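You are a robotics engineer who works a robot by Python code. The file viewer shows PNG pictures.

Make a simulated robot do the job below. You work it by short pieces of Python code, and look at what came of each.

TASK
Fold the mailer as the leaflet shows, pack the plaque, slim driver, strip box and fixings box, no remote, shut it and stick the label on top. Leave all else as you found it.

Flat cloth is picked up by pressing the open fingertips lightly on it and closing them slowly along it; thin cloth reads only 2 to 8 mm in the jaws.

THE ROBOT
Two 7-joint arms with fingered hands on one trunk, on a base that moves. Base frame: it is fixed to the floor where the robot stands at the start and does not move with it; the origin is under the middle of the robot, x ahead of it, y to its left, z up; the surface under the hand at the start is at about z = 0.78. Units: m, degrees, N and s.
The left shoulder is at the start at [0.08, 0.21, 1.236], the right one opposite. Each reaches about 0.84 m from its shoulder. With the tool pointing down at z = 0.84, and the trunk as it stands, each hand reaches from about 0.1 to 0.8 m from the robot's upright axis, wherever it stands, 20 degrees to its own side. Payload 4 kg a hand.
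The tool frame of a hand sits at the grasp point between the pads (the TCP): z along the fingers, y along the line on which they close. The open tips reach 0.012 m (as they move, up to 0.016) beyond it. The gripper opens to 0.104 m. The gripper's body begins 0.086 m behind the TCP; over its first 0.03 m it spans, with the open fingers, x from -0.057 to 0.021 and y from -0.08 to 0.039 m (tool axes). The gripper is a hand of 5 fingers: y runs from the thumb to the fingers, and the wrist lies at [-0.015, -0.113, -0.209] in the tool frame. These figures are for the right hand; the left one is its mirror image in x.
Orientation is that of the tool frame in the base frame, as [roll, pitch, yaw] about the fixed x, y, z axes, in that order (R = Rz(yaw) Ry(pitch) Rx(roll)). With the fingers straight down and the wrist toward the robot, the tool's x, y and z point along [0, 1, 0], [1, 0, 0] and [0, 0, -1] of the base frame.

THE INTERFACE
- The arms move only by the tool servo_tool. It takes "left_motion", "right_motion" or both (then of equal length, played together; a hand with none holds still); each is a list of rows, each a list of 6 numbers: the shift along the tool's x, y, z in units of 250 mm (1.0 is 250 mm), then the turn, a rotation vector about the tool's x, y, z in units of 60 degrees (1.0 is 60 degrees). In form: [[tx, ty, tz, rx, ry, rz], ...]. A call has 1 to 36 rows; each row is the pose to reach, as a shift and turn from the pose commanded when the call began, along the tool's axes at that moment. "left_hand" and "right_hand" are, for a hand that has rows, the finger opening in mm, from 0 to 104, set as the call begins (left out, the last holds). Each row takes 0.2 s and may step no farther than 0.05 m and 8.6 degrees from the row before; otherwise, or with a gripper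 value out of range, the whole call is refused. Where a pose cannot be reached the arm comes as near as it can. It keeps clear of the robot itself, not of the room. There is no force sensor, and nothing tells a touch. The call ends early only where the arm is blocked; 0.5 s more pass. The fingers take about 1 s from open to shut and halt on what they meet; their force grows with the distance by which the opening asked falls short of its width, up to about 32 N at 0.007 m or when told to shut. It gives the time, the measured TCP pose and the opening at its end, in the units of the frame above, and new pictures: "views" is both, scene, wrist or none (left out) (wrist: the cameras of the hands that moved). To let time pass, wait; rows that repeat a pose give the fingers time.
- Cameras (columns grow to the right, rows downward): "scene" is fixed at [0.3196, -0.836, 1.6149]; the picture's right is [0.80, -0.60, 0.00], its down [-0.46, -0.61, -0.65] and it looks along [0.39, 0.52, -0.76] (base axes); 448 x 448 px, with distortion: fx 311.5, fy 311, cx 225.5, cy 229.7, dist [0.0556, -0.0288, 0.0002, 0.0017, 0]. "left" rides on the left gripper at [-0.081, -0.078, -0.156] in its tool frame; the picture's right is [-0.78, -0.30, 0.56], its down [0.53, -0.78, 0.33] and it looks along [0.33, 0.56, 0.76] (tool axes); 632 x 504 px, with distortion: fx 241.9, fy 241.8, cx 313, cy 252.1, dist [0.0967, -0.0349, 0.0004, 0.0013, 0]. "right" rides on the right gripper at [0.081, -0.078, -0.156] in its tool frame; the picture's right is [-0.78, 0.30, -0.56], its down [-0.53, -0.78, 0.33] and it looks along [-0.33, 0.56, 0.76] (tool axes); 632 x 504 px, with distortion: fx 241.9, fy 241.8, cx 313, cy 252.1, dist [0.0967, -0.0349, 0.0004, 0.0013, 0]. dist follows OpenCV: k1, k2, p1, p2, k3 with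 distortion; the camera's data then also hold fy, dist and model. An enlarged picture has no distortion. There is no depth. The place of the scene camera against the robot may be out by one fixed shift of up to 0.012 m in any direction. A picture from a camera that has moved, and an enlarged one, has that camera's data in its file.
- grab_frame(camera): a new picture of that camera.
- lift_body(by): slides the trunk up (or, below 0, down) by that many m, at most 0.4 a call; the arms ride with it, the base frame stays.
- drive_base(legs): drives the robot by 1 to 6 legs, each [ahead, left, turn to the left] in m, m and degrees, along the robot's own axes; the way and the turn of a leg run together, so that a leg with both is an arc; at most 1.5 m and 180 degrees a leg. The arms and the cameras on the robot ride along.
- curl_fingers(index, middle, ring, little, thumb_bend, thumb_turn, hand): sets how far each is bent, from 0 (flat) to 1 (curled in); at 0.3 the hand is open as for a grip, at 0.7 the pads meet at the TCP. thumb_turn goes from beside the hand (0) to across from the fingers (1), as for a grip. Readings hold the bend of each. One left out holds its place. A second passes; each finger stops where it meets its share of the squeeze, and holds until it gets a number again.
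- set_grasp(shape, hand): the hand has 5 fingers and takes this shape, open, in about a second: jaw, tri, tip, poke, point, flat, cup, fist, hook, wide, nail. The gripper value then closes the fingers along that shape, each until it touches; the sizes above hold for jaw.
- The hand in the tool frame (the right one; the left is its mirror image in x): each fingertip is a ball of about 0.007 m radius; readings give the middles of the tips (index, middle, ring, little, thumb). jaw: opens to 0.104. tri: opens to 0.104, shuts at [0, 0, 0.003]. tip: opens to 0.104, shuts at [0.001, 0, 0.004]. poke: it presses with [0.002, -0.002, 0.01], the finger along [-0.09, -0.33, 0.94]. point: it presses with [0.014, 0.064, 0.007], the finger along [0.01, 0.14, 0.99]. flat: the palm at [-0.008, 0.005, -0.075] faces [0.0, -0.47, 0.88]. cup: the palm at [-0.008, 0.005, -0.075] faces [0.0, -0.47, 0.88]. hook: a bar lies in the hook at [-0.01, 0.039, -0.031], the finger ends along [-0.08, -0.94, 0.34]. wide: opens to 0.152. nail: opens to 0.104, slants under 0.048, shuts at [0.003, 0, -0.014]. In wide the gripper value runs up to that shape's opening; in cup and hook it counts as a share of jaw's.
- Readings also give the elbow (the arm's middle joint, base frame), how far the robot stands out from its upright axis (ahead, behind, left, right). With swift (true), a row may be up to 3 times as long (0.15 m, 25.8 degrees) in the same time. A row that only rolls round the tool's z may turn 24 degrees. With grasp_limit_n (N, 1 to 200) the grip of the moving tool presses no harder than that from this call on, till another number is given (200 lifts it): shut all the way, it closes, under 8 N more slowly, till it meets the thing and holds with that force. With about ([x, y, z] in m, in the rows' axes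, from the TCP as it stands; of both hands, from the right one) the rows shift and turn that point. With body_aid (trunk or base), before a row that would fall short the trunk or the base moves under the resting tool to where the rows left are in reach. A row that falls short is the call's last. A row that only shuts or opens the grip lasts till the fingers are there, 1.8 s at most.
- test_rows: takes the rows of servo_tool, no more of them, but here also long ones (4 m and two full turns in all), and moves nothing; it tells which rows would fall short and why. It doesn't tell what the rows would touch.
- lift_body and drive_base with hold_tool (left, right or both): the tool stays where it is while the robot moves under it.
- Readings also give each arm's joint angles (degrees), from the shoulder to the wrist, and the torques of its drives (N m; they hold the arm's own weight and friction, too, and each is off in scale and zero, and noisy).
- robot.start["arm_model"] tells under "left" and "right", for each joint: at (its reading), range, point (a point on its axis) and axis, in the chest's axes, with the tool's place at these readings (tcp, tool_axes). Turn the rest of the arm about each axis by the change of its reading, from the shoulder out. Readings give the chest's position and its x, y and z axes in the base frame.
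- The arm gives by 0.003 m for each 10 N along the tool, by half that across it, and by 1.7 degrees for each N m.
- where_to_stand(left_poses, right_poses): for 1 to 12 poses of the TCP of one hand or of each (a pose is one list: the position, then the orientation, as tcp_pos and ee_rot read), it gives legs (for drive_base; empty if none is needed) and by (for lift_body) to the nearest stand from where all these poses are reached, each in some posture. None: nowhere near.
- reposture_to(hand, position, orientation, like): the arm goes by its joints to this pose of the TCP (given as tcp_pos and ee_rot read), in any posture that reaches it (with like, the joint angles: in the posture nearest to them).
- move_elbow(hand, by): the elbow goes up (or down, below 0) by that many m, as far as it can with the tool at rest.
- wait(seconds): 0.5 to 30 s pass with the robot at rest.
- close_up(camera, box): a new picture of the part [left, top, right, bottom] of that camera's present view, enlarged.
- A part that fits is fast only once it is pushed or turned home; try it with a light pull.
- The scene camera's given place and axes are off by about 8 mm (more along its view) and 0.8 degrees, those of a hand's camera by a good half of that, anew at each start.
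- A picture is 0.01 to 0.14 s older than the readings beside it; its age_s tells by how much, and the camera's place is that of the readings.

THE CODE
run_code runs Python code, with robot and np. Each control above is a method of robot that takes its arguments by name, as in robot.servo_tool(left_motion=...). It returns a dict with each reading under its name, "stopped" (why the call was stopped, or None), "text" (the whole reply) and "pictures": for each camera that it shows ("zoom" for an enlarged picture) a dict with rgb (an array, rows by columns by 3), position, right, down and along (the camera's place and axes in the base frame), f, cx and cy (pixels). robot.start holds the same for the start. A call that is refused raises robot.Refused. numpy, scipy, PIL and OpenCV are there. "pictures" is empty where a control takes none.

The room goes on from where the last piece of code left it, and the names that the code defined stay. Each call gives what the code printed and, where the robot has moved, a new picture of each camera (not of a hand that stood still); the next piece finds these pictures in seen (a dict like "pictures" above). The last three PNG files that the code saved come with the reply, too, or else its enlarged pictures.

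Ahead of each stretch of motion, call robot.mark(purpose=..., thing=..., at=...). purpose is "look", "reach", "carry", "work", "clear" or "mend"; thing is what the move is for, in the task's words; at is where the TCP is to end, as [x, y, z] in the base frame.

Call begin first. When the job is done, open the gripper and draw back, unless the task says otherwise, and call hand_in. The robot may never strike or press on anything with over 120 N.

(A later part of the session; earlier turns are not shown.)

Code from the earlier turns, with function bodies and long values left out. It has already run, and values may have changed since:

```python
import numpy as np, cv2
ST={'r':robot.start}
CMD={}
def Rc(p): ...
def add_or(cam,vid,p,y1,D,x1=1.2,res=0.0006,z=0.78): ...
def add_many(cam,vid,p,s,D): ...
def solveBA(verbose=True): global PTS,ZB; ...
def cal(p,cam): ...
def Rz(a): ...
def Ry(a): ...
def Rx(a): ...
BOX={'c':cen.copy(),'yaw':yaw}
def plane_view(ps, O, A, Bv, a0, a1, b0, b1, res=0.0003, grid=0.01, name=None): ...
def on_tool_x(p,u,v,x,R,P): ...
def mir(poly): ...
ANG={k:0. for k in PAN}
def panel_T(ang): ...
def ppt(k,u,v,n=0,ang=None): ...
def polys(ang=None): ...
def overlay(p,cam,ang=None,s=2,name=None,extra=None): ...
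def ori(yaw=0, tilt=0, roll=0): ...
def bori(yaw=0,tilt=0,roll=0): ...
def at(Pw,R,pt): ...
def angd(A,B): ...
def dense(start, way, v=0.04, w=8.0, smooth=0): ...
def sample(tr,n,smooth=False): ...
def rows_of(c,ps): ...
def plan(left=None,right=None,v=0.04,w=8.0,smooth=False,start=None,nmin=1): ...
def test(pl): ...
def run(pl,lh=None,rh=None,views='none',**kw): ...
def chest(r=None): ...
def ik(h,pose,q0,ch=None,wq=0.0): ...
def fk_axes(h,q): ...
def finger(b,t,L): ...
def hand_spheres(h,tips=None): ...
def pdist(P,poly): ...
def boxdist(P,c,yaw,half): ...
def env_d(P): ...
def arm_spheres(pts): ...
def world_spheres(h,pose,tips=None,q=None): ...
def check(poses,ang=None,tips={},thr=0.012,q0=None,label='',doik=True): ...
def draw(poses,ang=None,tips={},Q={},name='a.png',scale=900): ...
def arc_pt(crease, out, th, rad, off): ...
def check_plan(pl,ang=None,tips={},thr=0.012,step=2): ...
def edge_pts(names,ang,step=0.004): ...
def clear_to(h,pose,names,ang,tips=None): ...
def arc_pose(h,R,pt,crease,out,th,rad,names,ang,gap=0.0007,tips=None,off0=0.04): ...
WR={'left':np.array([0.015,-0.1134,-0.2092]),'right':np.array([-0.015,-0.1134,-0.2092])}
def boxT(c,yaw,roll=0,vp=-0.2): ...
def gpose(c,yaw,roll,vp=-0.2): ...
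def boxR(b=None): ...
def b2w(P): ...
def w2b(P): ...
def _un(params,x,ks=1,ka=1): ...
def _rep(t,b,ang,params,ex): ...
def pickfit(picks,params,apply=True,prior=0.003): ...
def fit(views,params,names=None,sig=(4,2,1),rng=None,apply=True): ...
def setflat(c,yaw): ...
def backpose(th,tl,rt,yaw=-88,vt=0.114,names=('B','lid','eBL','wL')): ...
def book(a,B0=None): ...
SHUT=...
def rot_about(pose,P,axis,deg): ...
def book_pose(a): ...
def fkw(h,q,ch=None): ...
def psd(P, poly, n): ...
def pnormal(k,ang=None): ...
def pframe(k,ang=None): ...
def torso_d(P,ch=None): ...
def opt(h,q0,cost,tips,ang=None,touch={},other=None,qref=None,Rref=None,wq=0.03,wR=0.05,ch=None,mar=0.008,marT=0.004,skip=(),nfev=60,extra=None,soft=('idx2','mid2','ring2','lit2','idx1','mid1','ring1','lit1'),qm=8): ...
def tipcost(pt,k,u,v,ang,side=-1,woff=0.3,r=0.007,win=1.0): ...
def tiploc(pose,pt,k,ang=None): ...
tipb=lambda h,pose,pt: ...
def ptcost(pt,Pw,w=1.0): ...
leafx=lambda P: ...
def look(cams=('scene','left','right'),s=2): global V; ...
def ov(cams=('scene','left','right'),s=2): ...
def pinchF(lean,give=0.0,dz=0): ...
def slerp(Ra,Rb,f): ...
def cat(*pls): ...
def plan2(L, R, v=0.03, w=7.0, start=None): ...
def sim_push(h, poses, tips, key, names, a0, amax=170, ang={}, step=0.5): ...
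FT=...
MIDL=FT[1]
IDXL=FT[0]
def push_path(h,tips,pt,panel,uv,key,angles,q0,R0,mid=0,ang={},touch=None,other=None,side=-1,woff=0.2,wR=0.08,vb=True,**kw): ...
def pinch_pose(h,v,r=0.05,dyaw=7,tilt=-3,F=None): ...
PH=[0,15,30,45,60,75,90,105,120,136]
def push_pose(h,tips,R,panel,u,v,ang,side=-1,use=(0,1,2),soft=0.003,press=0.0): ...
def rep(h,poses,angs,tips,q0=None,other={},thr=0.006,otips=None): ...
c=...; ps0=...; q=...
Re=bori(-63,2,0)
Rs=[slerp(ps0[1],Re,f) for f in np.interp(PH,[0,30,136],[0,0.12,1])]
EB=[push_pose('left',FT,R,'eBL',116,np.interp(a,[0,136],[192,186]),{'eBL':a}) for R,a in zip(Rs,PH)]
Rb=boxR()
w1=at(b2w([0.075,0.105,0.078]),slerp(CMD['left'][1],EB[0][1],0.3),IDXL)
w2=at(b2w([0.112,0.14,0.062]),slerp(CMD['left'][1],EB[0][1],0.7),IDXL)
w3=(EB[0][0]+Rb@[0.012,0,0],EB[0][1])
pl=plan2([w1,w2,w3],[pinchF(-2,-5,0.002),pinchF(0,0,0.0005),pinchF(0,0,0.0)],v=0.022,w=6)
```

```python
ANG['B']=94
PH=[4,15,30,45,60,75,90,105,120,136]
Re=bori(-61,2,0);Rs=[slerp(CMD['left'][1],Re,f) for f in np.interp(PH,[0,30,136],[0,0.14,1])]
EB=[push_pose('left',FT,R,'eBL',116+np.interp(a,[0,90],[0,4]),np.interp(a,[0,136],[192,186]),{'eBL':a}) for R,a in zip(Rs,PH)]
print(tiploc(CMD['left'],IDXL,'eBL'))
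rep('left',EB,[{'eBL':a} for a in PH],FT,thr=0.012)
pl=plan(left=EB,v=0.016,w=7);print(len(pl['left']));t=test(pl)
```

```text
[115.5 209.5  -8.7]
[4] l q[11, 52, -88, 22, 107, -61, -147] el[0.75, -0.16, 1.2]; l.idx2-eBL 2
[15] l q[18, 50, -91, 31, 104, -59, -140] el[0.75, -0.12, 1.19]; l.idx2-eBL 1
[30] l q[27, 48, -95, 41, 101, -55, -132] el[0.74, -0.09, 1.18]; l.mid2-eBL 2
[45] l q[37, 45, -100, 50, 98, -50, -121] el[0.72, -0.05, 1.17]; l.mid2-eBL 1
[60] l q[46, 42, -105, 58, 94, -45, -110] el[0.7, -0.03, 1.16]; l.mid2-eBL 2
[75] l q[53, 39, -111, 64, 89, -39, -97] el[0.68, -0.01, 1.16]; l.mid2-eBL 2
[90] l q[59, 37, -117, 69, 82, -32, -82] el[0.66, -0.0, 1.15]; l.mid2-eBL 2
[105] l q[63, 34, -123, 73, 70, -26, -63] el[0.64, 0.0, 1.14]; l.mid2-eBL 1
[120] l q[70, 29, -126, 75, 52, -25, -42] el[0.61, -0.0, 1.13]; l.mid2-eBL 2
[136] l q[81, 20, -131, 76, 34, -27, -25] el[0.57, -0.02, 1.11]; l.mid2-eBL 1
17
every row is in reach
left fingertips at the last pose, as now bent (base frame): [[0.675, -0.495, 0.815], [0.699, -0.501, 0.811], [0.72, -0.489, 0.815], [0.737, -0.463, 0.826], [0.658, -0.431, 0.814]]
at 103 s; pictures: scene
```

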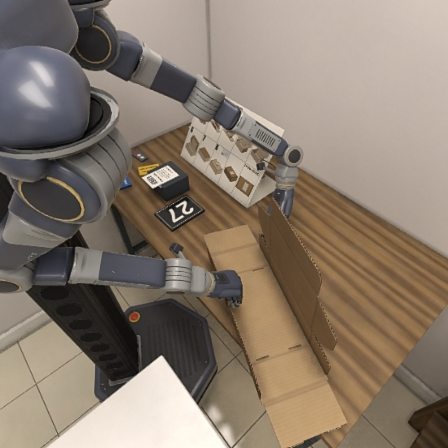

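```python
pl=plan(left=EB[:7],v=0.016,w=7)
robot.mark(purpose='work',thing='mailer left back ear',at=EB[-1][0].round(3).tolist())
r=run(pl)
ANG.update(eBL=82,B=94)
look()
fit([(V[c],c) for c in V],['x','y','yaw','B','lid','F','eBL'],rng={'eBL':25,'yaw':6})
ov()
```

```text
t 105.7 stopped None
left tcp [0.7404, -0.3514, 0.791] rot [179.8, -8.8, -21.2] w 0.051 elbow [0.6609, 0.0002, 1.1523] q [58.7, 37.2, -117.4, 68.7, 83.1, -32.0, -82.9]
right tcp [0.5679, -0.5034, 0.8345] rot [177.0, 0.1, 77.4] w 0.0 elbow [0.1994, -0.3689, 1.1647] q [21.6, -38.8, -16.9, 98.6, 10.4, -23.8, -31.4]
base [0.3585, -0.2797, -23.5] chest [0.3575, -0.2836, 1.3849]
 err left [2.1 0.  0.8] 0.43 tau [-0.71, 5.0, 2.22, 3.58, 0.9, 0.07, -0.07]
["left joints allow a turn about the tool's z of: [170.0, -40.0]"]
fit [ 0.624  -0.5808  0.7825] {'yaw': -23.9, 'roll': 0.0, 'pitch': 0.0} {'B': 90.8, 'lid': 1.8, 'F': 89.4, 'eBL': 81.8} 1662.7
at 106 s; pictures: scene, left, s.png, l.png, r.png
```

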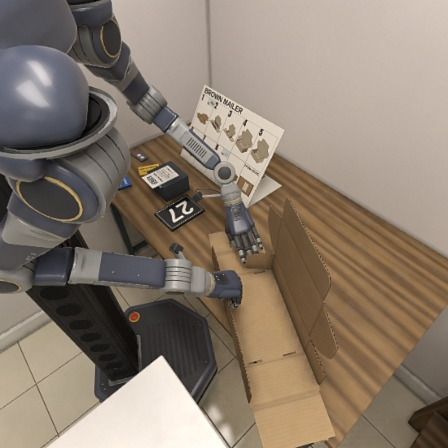

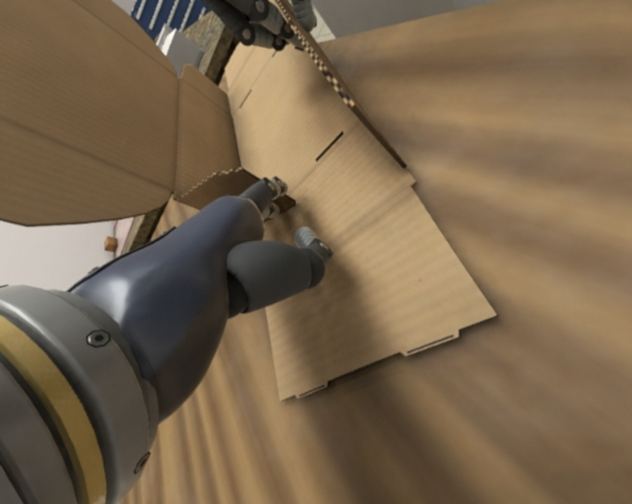

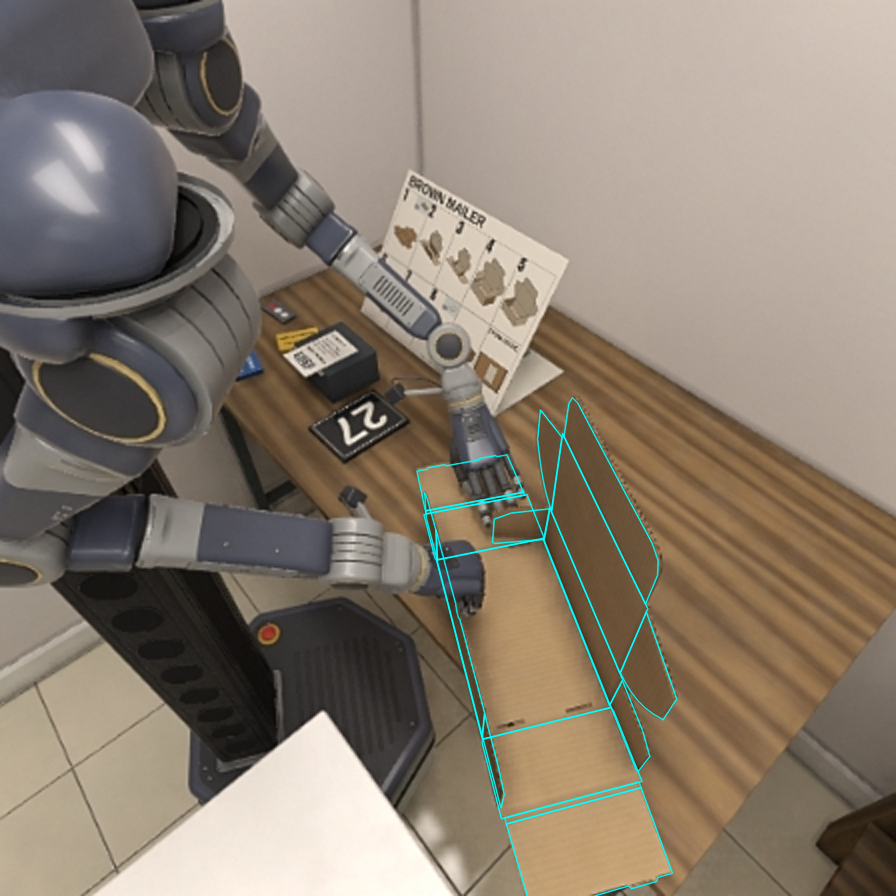

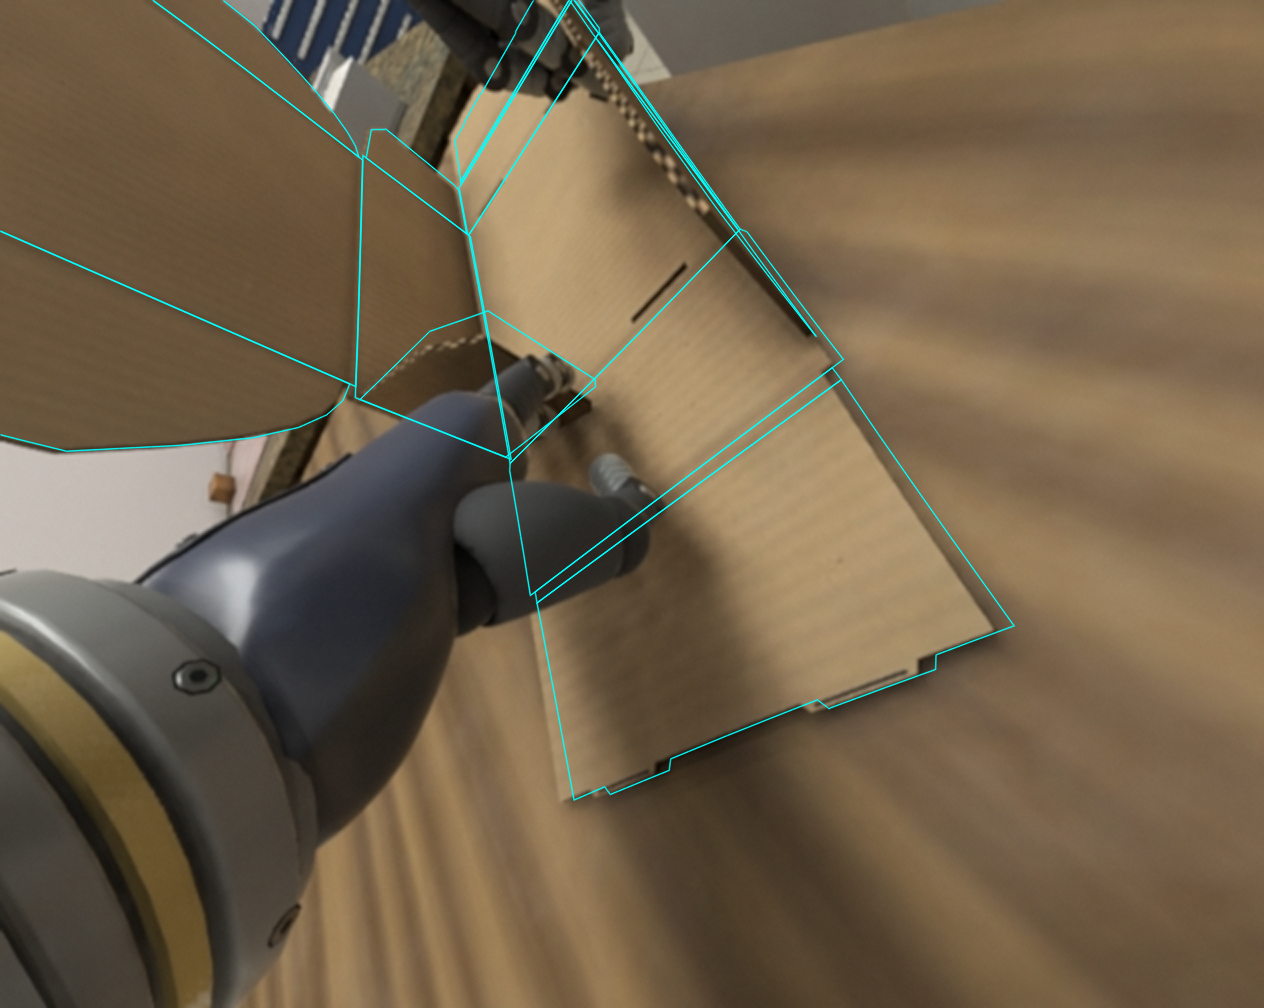

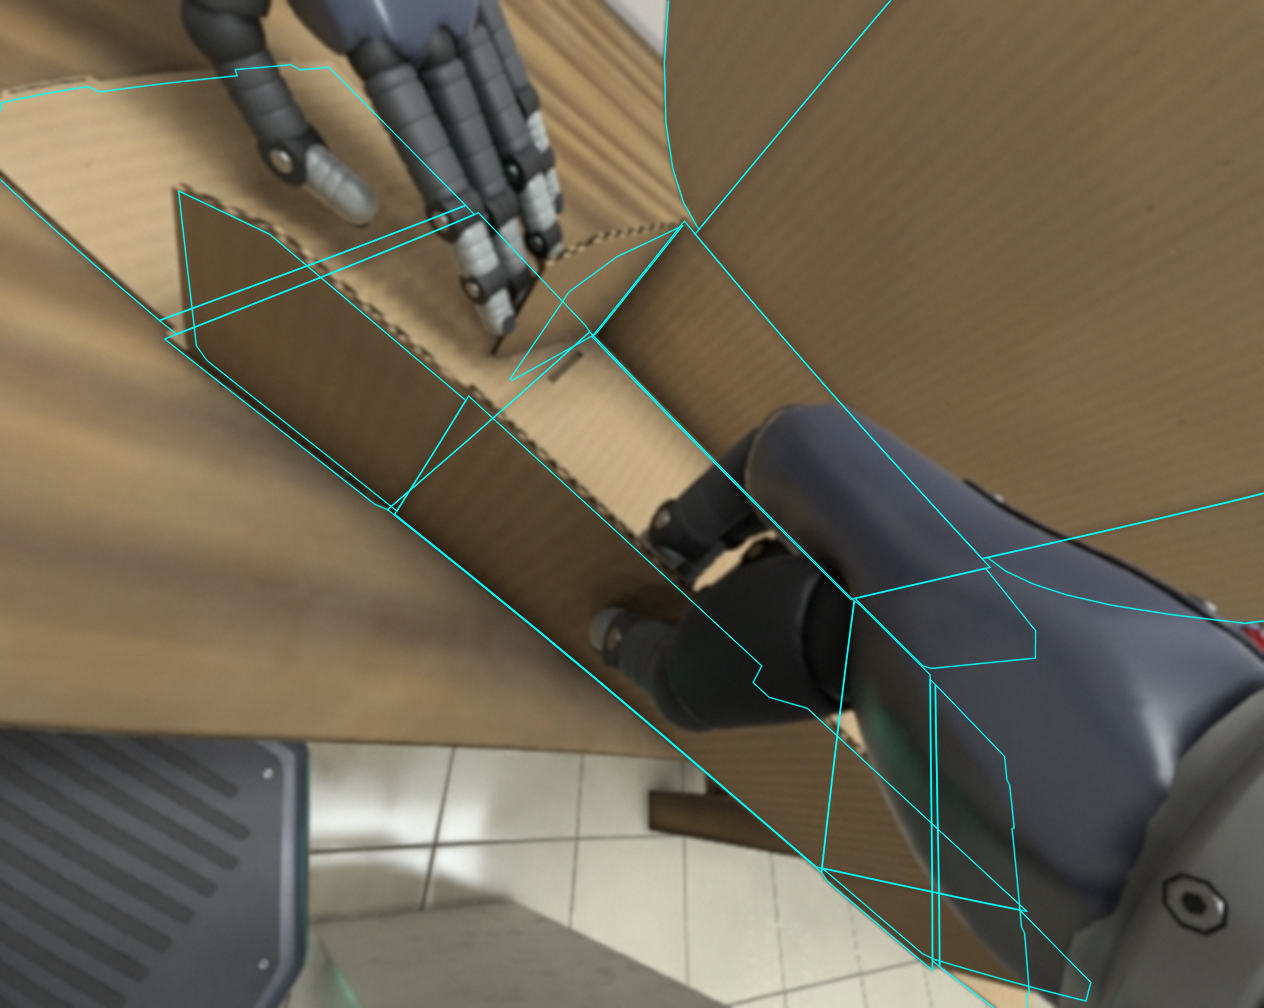

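```python
ANG.update(eBL=68);BOX['c'][0]+=0.002;BOX['yaw']-=0.5
fit([(V[c],c) for c in V],['x','y','yaw','B','lid','F','eBL'],sig=(2,1))
ov(('left','right'))
print([tiploc(CMD['left'],FT[i],'eBL').round().tolist() for i in range(4)])
PH=[85,100,115,128,138]
Re=bori(-59,2,0);Rs=[slerp(CMD['left'][1],Re,f) for f in np.interp(PH,[68,138],[0,1])]
EB=[push_pose('left',FT,R,'eBL',119,186,{'eBL':a}) for R,a in zip(Rs,PH)]
rep('left',EB,[{'eBL':a} for a in PH],FT,thr=0.012,other={'right':CMD['right']})
pl=plan(left=EB,v=0.016,w=7);print(len(pl['left']));t=test(pl)
```

```text
fit [ 0.6241 -0.5806  0.7825] {'yaw': -23.94, 'roll': 0.0, 'pitch': 0.0} {'B': 90.7, 'lid': 2.0, 'F': 89.2, 'eBL': 72.2} 1703.0
[[118.0, 221.0, -2.0], [116.0, 196.0, 1.0], [124.0, 178.0, -16.0], [139.0, 168.0, -43.0]]
[85] l q[59, 36, -118, 70, 79, -29, -72] el[0.65, -0.0, 1.15]; l.mid2-eBL 1; r q[22, -38, -18, 98, 10, -24, -31] el[0.2, -0.37, 1.16]; r.th1-F -2; LR idx2-mid0 114
[100] l q[62, 34, -122, 73, 69, -25, -58] el[0.64, -0.0, 1.14]; l.mid2-eBL 2; r q[22, -38, -18, 98, 10, -24, -31] el[0.2, -0.37, 1.16]; r.th1-F -2; LR idx2-mid0 98
[115] l q[65, 30, -123, 74, 56, -25, -44] el[0.62, -0.01, 1.13]; l.mid2-eBL 2; r q[22, -38, -18, 98, 10, -24, -31] el[0.2, -0.37, 1.16]; r.th1-F -2; LR idx2-mid0 86
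[128] l q[69, 25, -123, 75, 45, -26, -35] el[0.6, -0.02, 1.12]; l.mid2-eBL 2; r q[22, -38, -18, 98, 10, -24, -31] el[0.2, -0.37, 1.16]; r.th1-F -2; LR idx1-mid0 75
[138] l q[72, 20, -124, 75, 38, -28, -29] el[0.58, -0.03, 1.11]; l.mid2-eBL 1; r q[22, -38, -18, 98, 10, -24, -31] el[0.2, -0.37, 1.16]; r.th1-F -2; LR cam-cam 64
7
every row is in reach
left fingertips at the last pose, as now bent (base frame): [[0.672, -0.507, 0.817], [0.697, -0.505, 0.803], [0.717, -0.503, 0.817], [0.735, -0.478, 0.828], [0.658, -0.442, 0.816]]
at 106 s; pictures: scene, l.png, r.png
```

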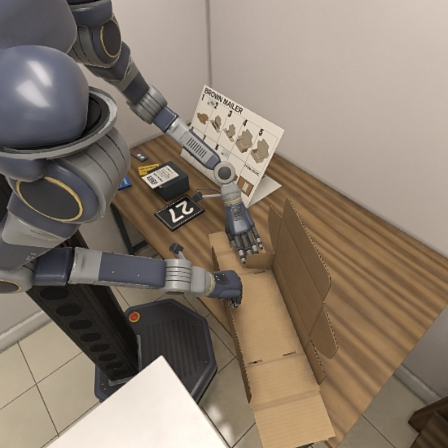

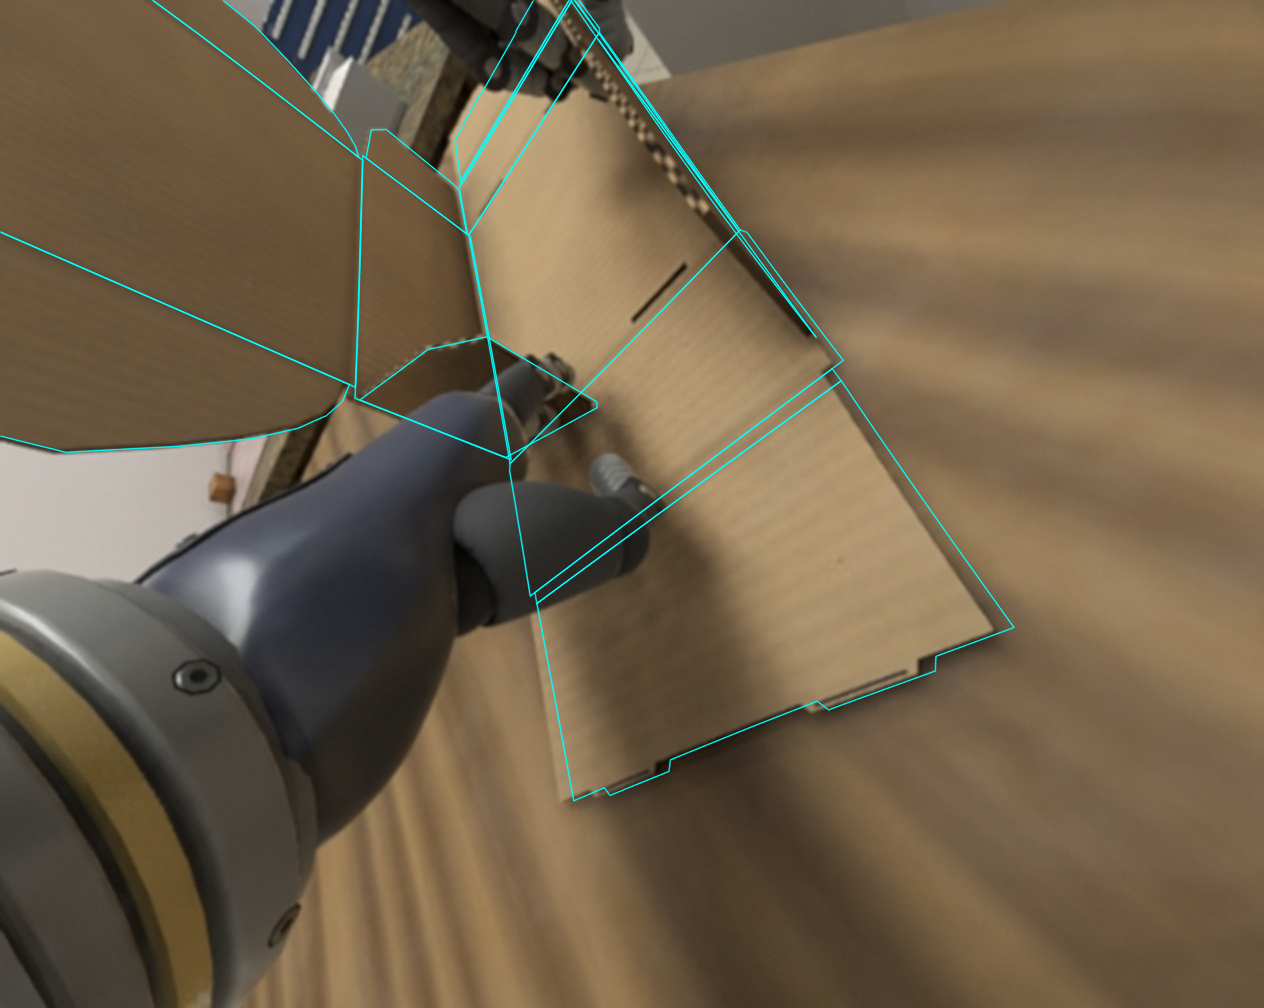

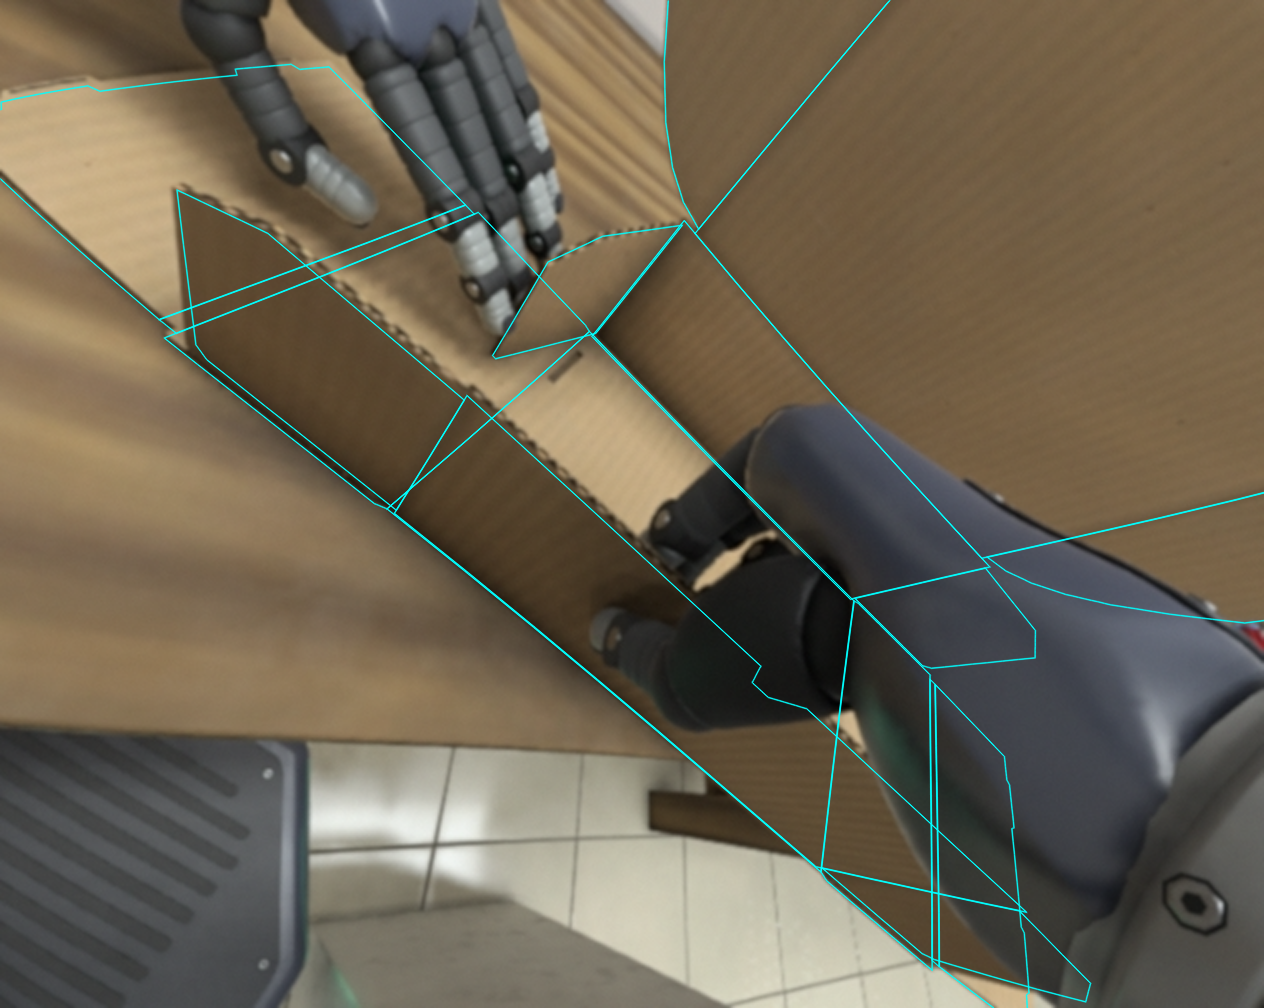

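```python
print(np.array(ST['r']['left_fingertips']).round(4).tolist())
PH=[85,100,115,126,136]
EB=[push_pose('left',FT,R,'eBL',122,187,{'eBL':a},press=0.008) for R,a in zip(Rs,PH)]
pl=plan(left=EB,v=0.016,w=7)
r=run(pl)
ANG.update(eBL=130,B=88)
look()
fit([(V[c],c) for c in V],['x','y','yaw','B','lid','F','eBL'],rng={'eBL':20,'yaw':4,'B':8})
ov()
```

```text
[[-0.0126, 0.0959, -0.0248], [0.0136, 0.0969, -0.0101], [0.0338, 0.0976, -0.0237], [0.0538, 0.076, -0.0359], [-0.0186, 0.03, -0.0265]]
t 107.5 stopped None
left tcp [0.6734, -0.4153, 0.7938] rot [178.0, 0.1, 7.1] w 0.051 elbow [0.5703, -0.0311, 1.1045] q [73.2, 19.0, -123.1, 75.3, 36.8, -29.1, -28.8]
right tcp [0.5678, -0.5036, 0.8347] rot [176.8, 0.1, 77.5] w 0.0 elbow [0.1989, -0.367, 1.1633] q [21.7, -38.8, -16.9, 98.6, 10.4, -23.8, -31.4]
base [0.3585, -0.2797, -23.5] chest [0.3571, -0.2836, 1.3849]
 err left [-0.8  0.6  1.3] 0.11 tau [-0.6, 0.72, 1.42, 5.38, 0.5, 0.79, 0.03]
["left joints allow a turn about the tool's z of: [170.0, -20.0]"]
fit [ 0.6227 -0.5891  0.7825] {'yaw': -29.01, 'roll': 0.0, 'pitch': 0.0} {'B': 86.2, 'lid': 1.9, 'F': 85.7, 'eBL': 127.2} 1537.8
at 108 s; pictures: scene, left, s.png, l.png, r.png
```

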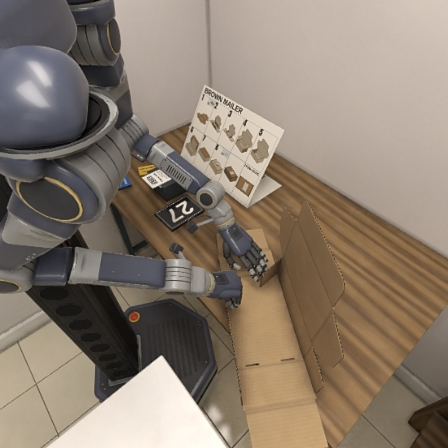

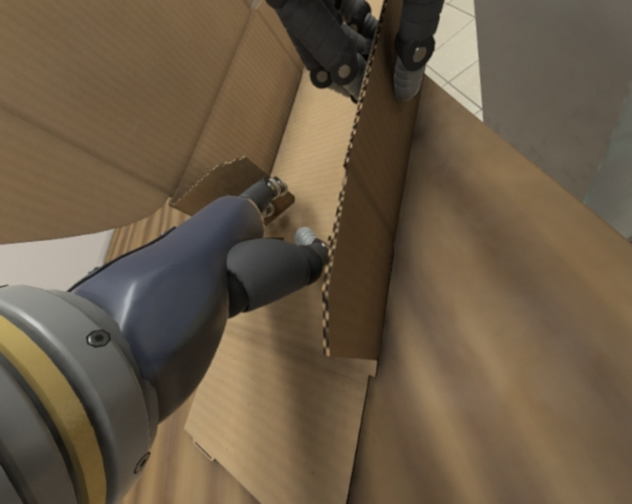

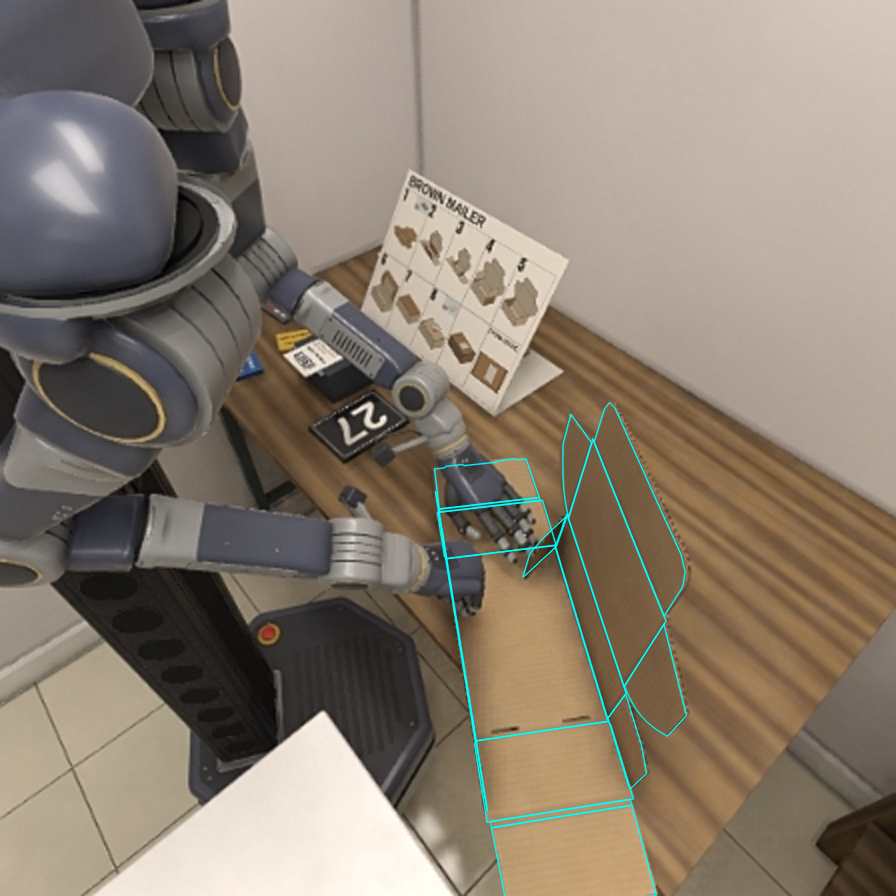

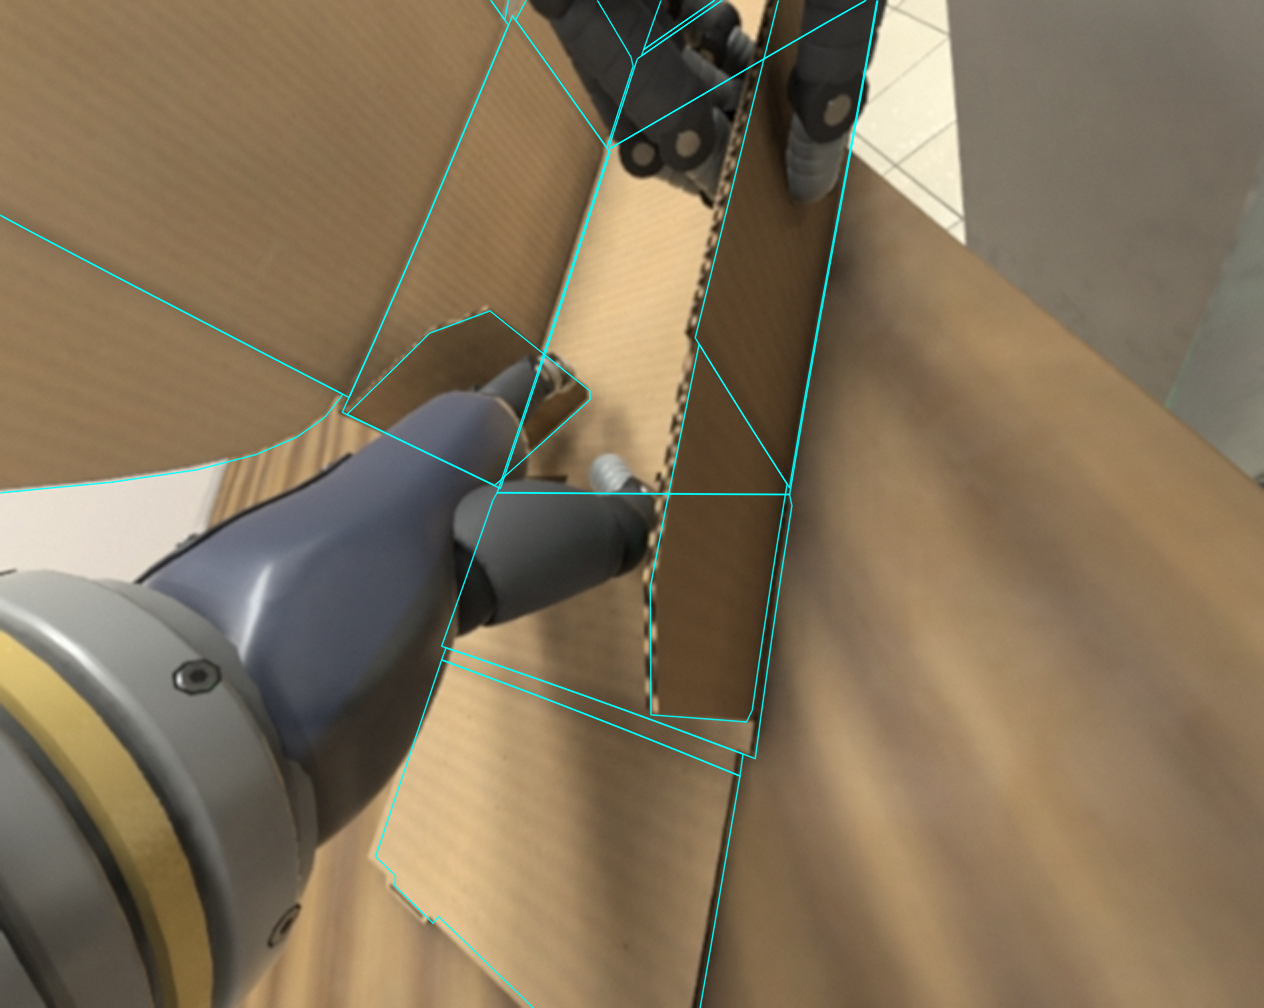

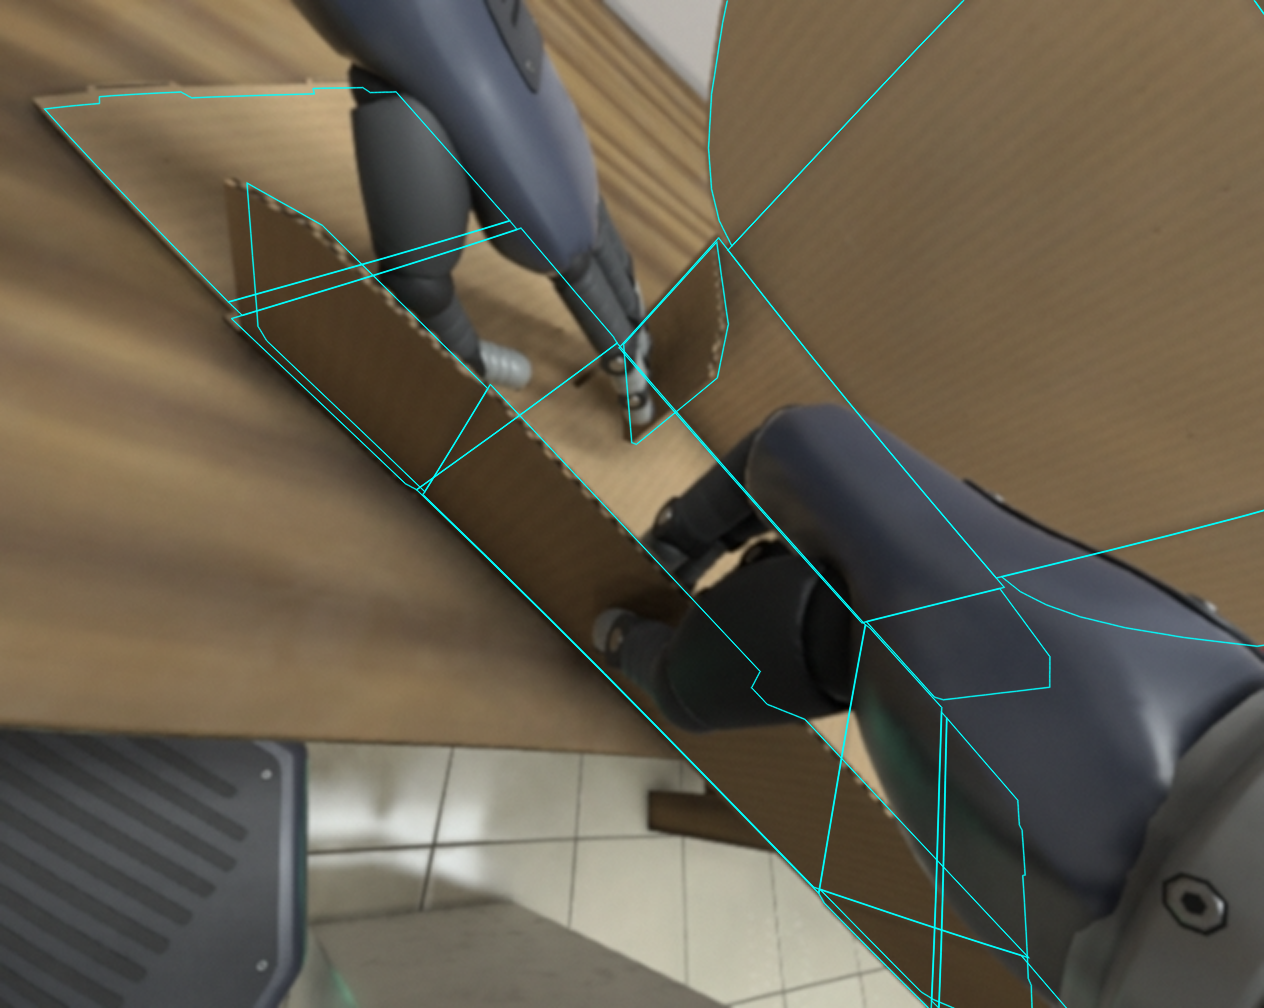

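```python
CUR=dict(BOX);CUR['c']=BOX['c'].copy();CURA=dict(ANG)
setflat([0.629,-0.580],-22.5);ANG.update(eBL=86,B=93,F=87)
hr=pinch_pose('right',-0.025);qr,e,_=ik('right',hr,[20,-38,-17,98,8,-24,-28]);O=world_spheres('right',hr,SHUT,qr)[0];print(qr.round(),e)
PH=[0,15,30,45,60,75,90,105,120,136]
Rm=bori(-85,-15,0);qm_,e,_=ik('left',push_pose('left',FT,Rm,'eFL',-125,189,{'eFL':90}),[50,35,-110,65,90,-40,-90]);print(qm_.round(),e)
EF,EFq=push_path('left',FT,MIDL,'eFL',(-128,188),'eFL',PH,qm_,Rm,mid=6,other=O,woff=0.25,wR=0.08,marT=0.004,qm=14)
for p,a in zip(EF,PH): print(a,[tiploc(p,FT[i],'eFL',{'eFL':a}).round().tolist() for i in range(4)])
for i in (0,5,9): draw({'left':EF[i],'right':hr},{'eFL':PH[i]},{'left':FT,'right':SHUT},{'left':EFq[i],'right':qr},'p%d.png'%i,scale=700)
```

```text
[ 15. -33.  -4. 101.  15. -36. -29.] 9.561546050657643e-07
[  52.   43. -123.   86.   51.  -46.  -30.] 5.6434345502797896e-05
0 2.4 [-128.   188.2  -12.6] wr [-0.08  0.36  0.27] dR 0  l q[86, 35, -133, 93, 65, -64, 8] el[0.59, 0.05, 1.15]; l.ring2-eFL 1
15 1.9 [-128.   188.   -12.5] wr [-0.08  0.35  0.28] dR 21  l q[82, 38, -133, 94, 58, -60, -3] el[0.6, 0.05, 1.16]; l.ring2-eFL 1
30 1.7 [-128.   188.   -12.3] wr [-0.08  0.35  0.28] dR 18  l q[77, 40, -133, 94, 53, -54, -14] el[0.62, 0.05, 1.16]; l.ring2-eFL 1
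45 0.9 [-128.   188.   -11.1] wr [-0.08  0.35  0.28] dR 17  l q[70, 43, -133, 93, 51, -45, -23] el[0.65, 0.04, 1.18]; l.ring2-eFL 1
60 0.1 [-128.   188.    -8.9] wr [-0.06  0.33  0.28] dR 12  l q[61, 46, -129, 90, 52, -44, -28] el[0.68, 0.02, 1.18]; l.ring2-eFL 1
75 0.0 [-128.   188.    -7.7] wr [-0.04  0.31  0.29] dR 4  l q[55, 45, -125, 88, 52, -46, -31] el[0.69, 0.0, 1.18]; l.mid2-eFL 1
90 0.0 [-128.   188.    -7.7] wr [-0.04  0.3   0.28] dR 1  l q[52, 44, -123, 87, 51, -46, -30] el[0.69, -0.01, 1.18]; l.mid2-eFL 1
105 0.1 [-128.1  187.7   -7.7] wr [-0.04  0.29  0.28] dR 1  l q[50, 42, -121, 86, 51, -46, -29] el[0.69, -0.02, 1.17]; l.mid2-eFL 1; l.ring2-eBL 4
120 1.1 [-128.   187.9  -13.3] wr [-0.04  0.29  0.27] dR 5  l q[52, 40, -122, 85, 53, -43, -30] el[0.68, -0.01, 1.16]; l.idx2-eFL 1; l.lit2-eBL 4
136 7.0 [-128.   187.8  -21.7] wr [-0.05  0.3   0.26] dR 16  l q[58, 36, -123, 83, 60, -41, -27] el[0.66, -0.01, 1.15]; l.idx2-eFL 1; l.lit2-eBL 4
0 [[-150.0, 178.0, -20.0], [-128.0, 188.0, -13.0], [-122.0, 213.0, -9.0], [-130.0, 244.0, -7.0]]
15 [[-147.0, 177.0, -25.0], [-128.0, 188.0, -12.0], [-124.0, 213.0, -8.0], [-134.0, 244.0, -7.0]]
30 [[-143.0, 176.0, -28.0], [-128.0, 188.0, -12.0], [-127.0, 213.0, -8.0], [-138.0, 243.0, -10.0]]
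45 [[-139.0, 173.0, -28.0], [-128.0, 188.0, -11.0], [-130.0, 213.0, -8.0], [-144.0, 242.0, -13.0]]
60 [[-137.0, 171.0, -25.0], [-128.0, 188.0, -9.0], [-133.0, 213.0, -8.0], [-148.0, 240.0, -16.0]]
75 [[-136.0, 168.0, -21.0], [-128.0, 188.0, -8.0], [-133.0, 213.0, -11.0], [-150.0, 237.0, -25.0]]
90 [[-136.0, 165.0, -15.0], [-128.0, 188.0, -8.0], [-133.0, 211.0, -18.0], [-150.0, 231.0, -37.0]]
105 [[-136.0, 164.0, -9.0], [-128.0, 188.0, -8.0], [-133.0, 207.0, -23.0], [-149.0, 221.0, -47.0]]
120 [[-137.0, 165.0, -8.0], [-128.0, 188.0, -13.0], [-132.0, 202.0, -35.0], [-146.0, 207.0, -63.0]]
136 [[-140.0, 170.0, -8.0], [-128.0, 188.0, -22.0], [-127.0, 190.0, -47.0], [-137.0, 182.0, -77.0]]
at 108 s; pictures: p0.png, p5.png, p9.png
```

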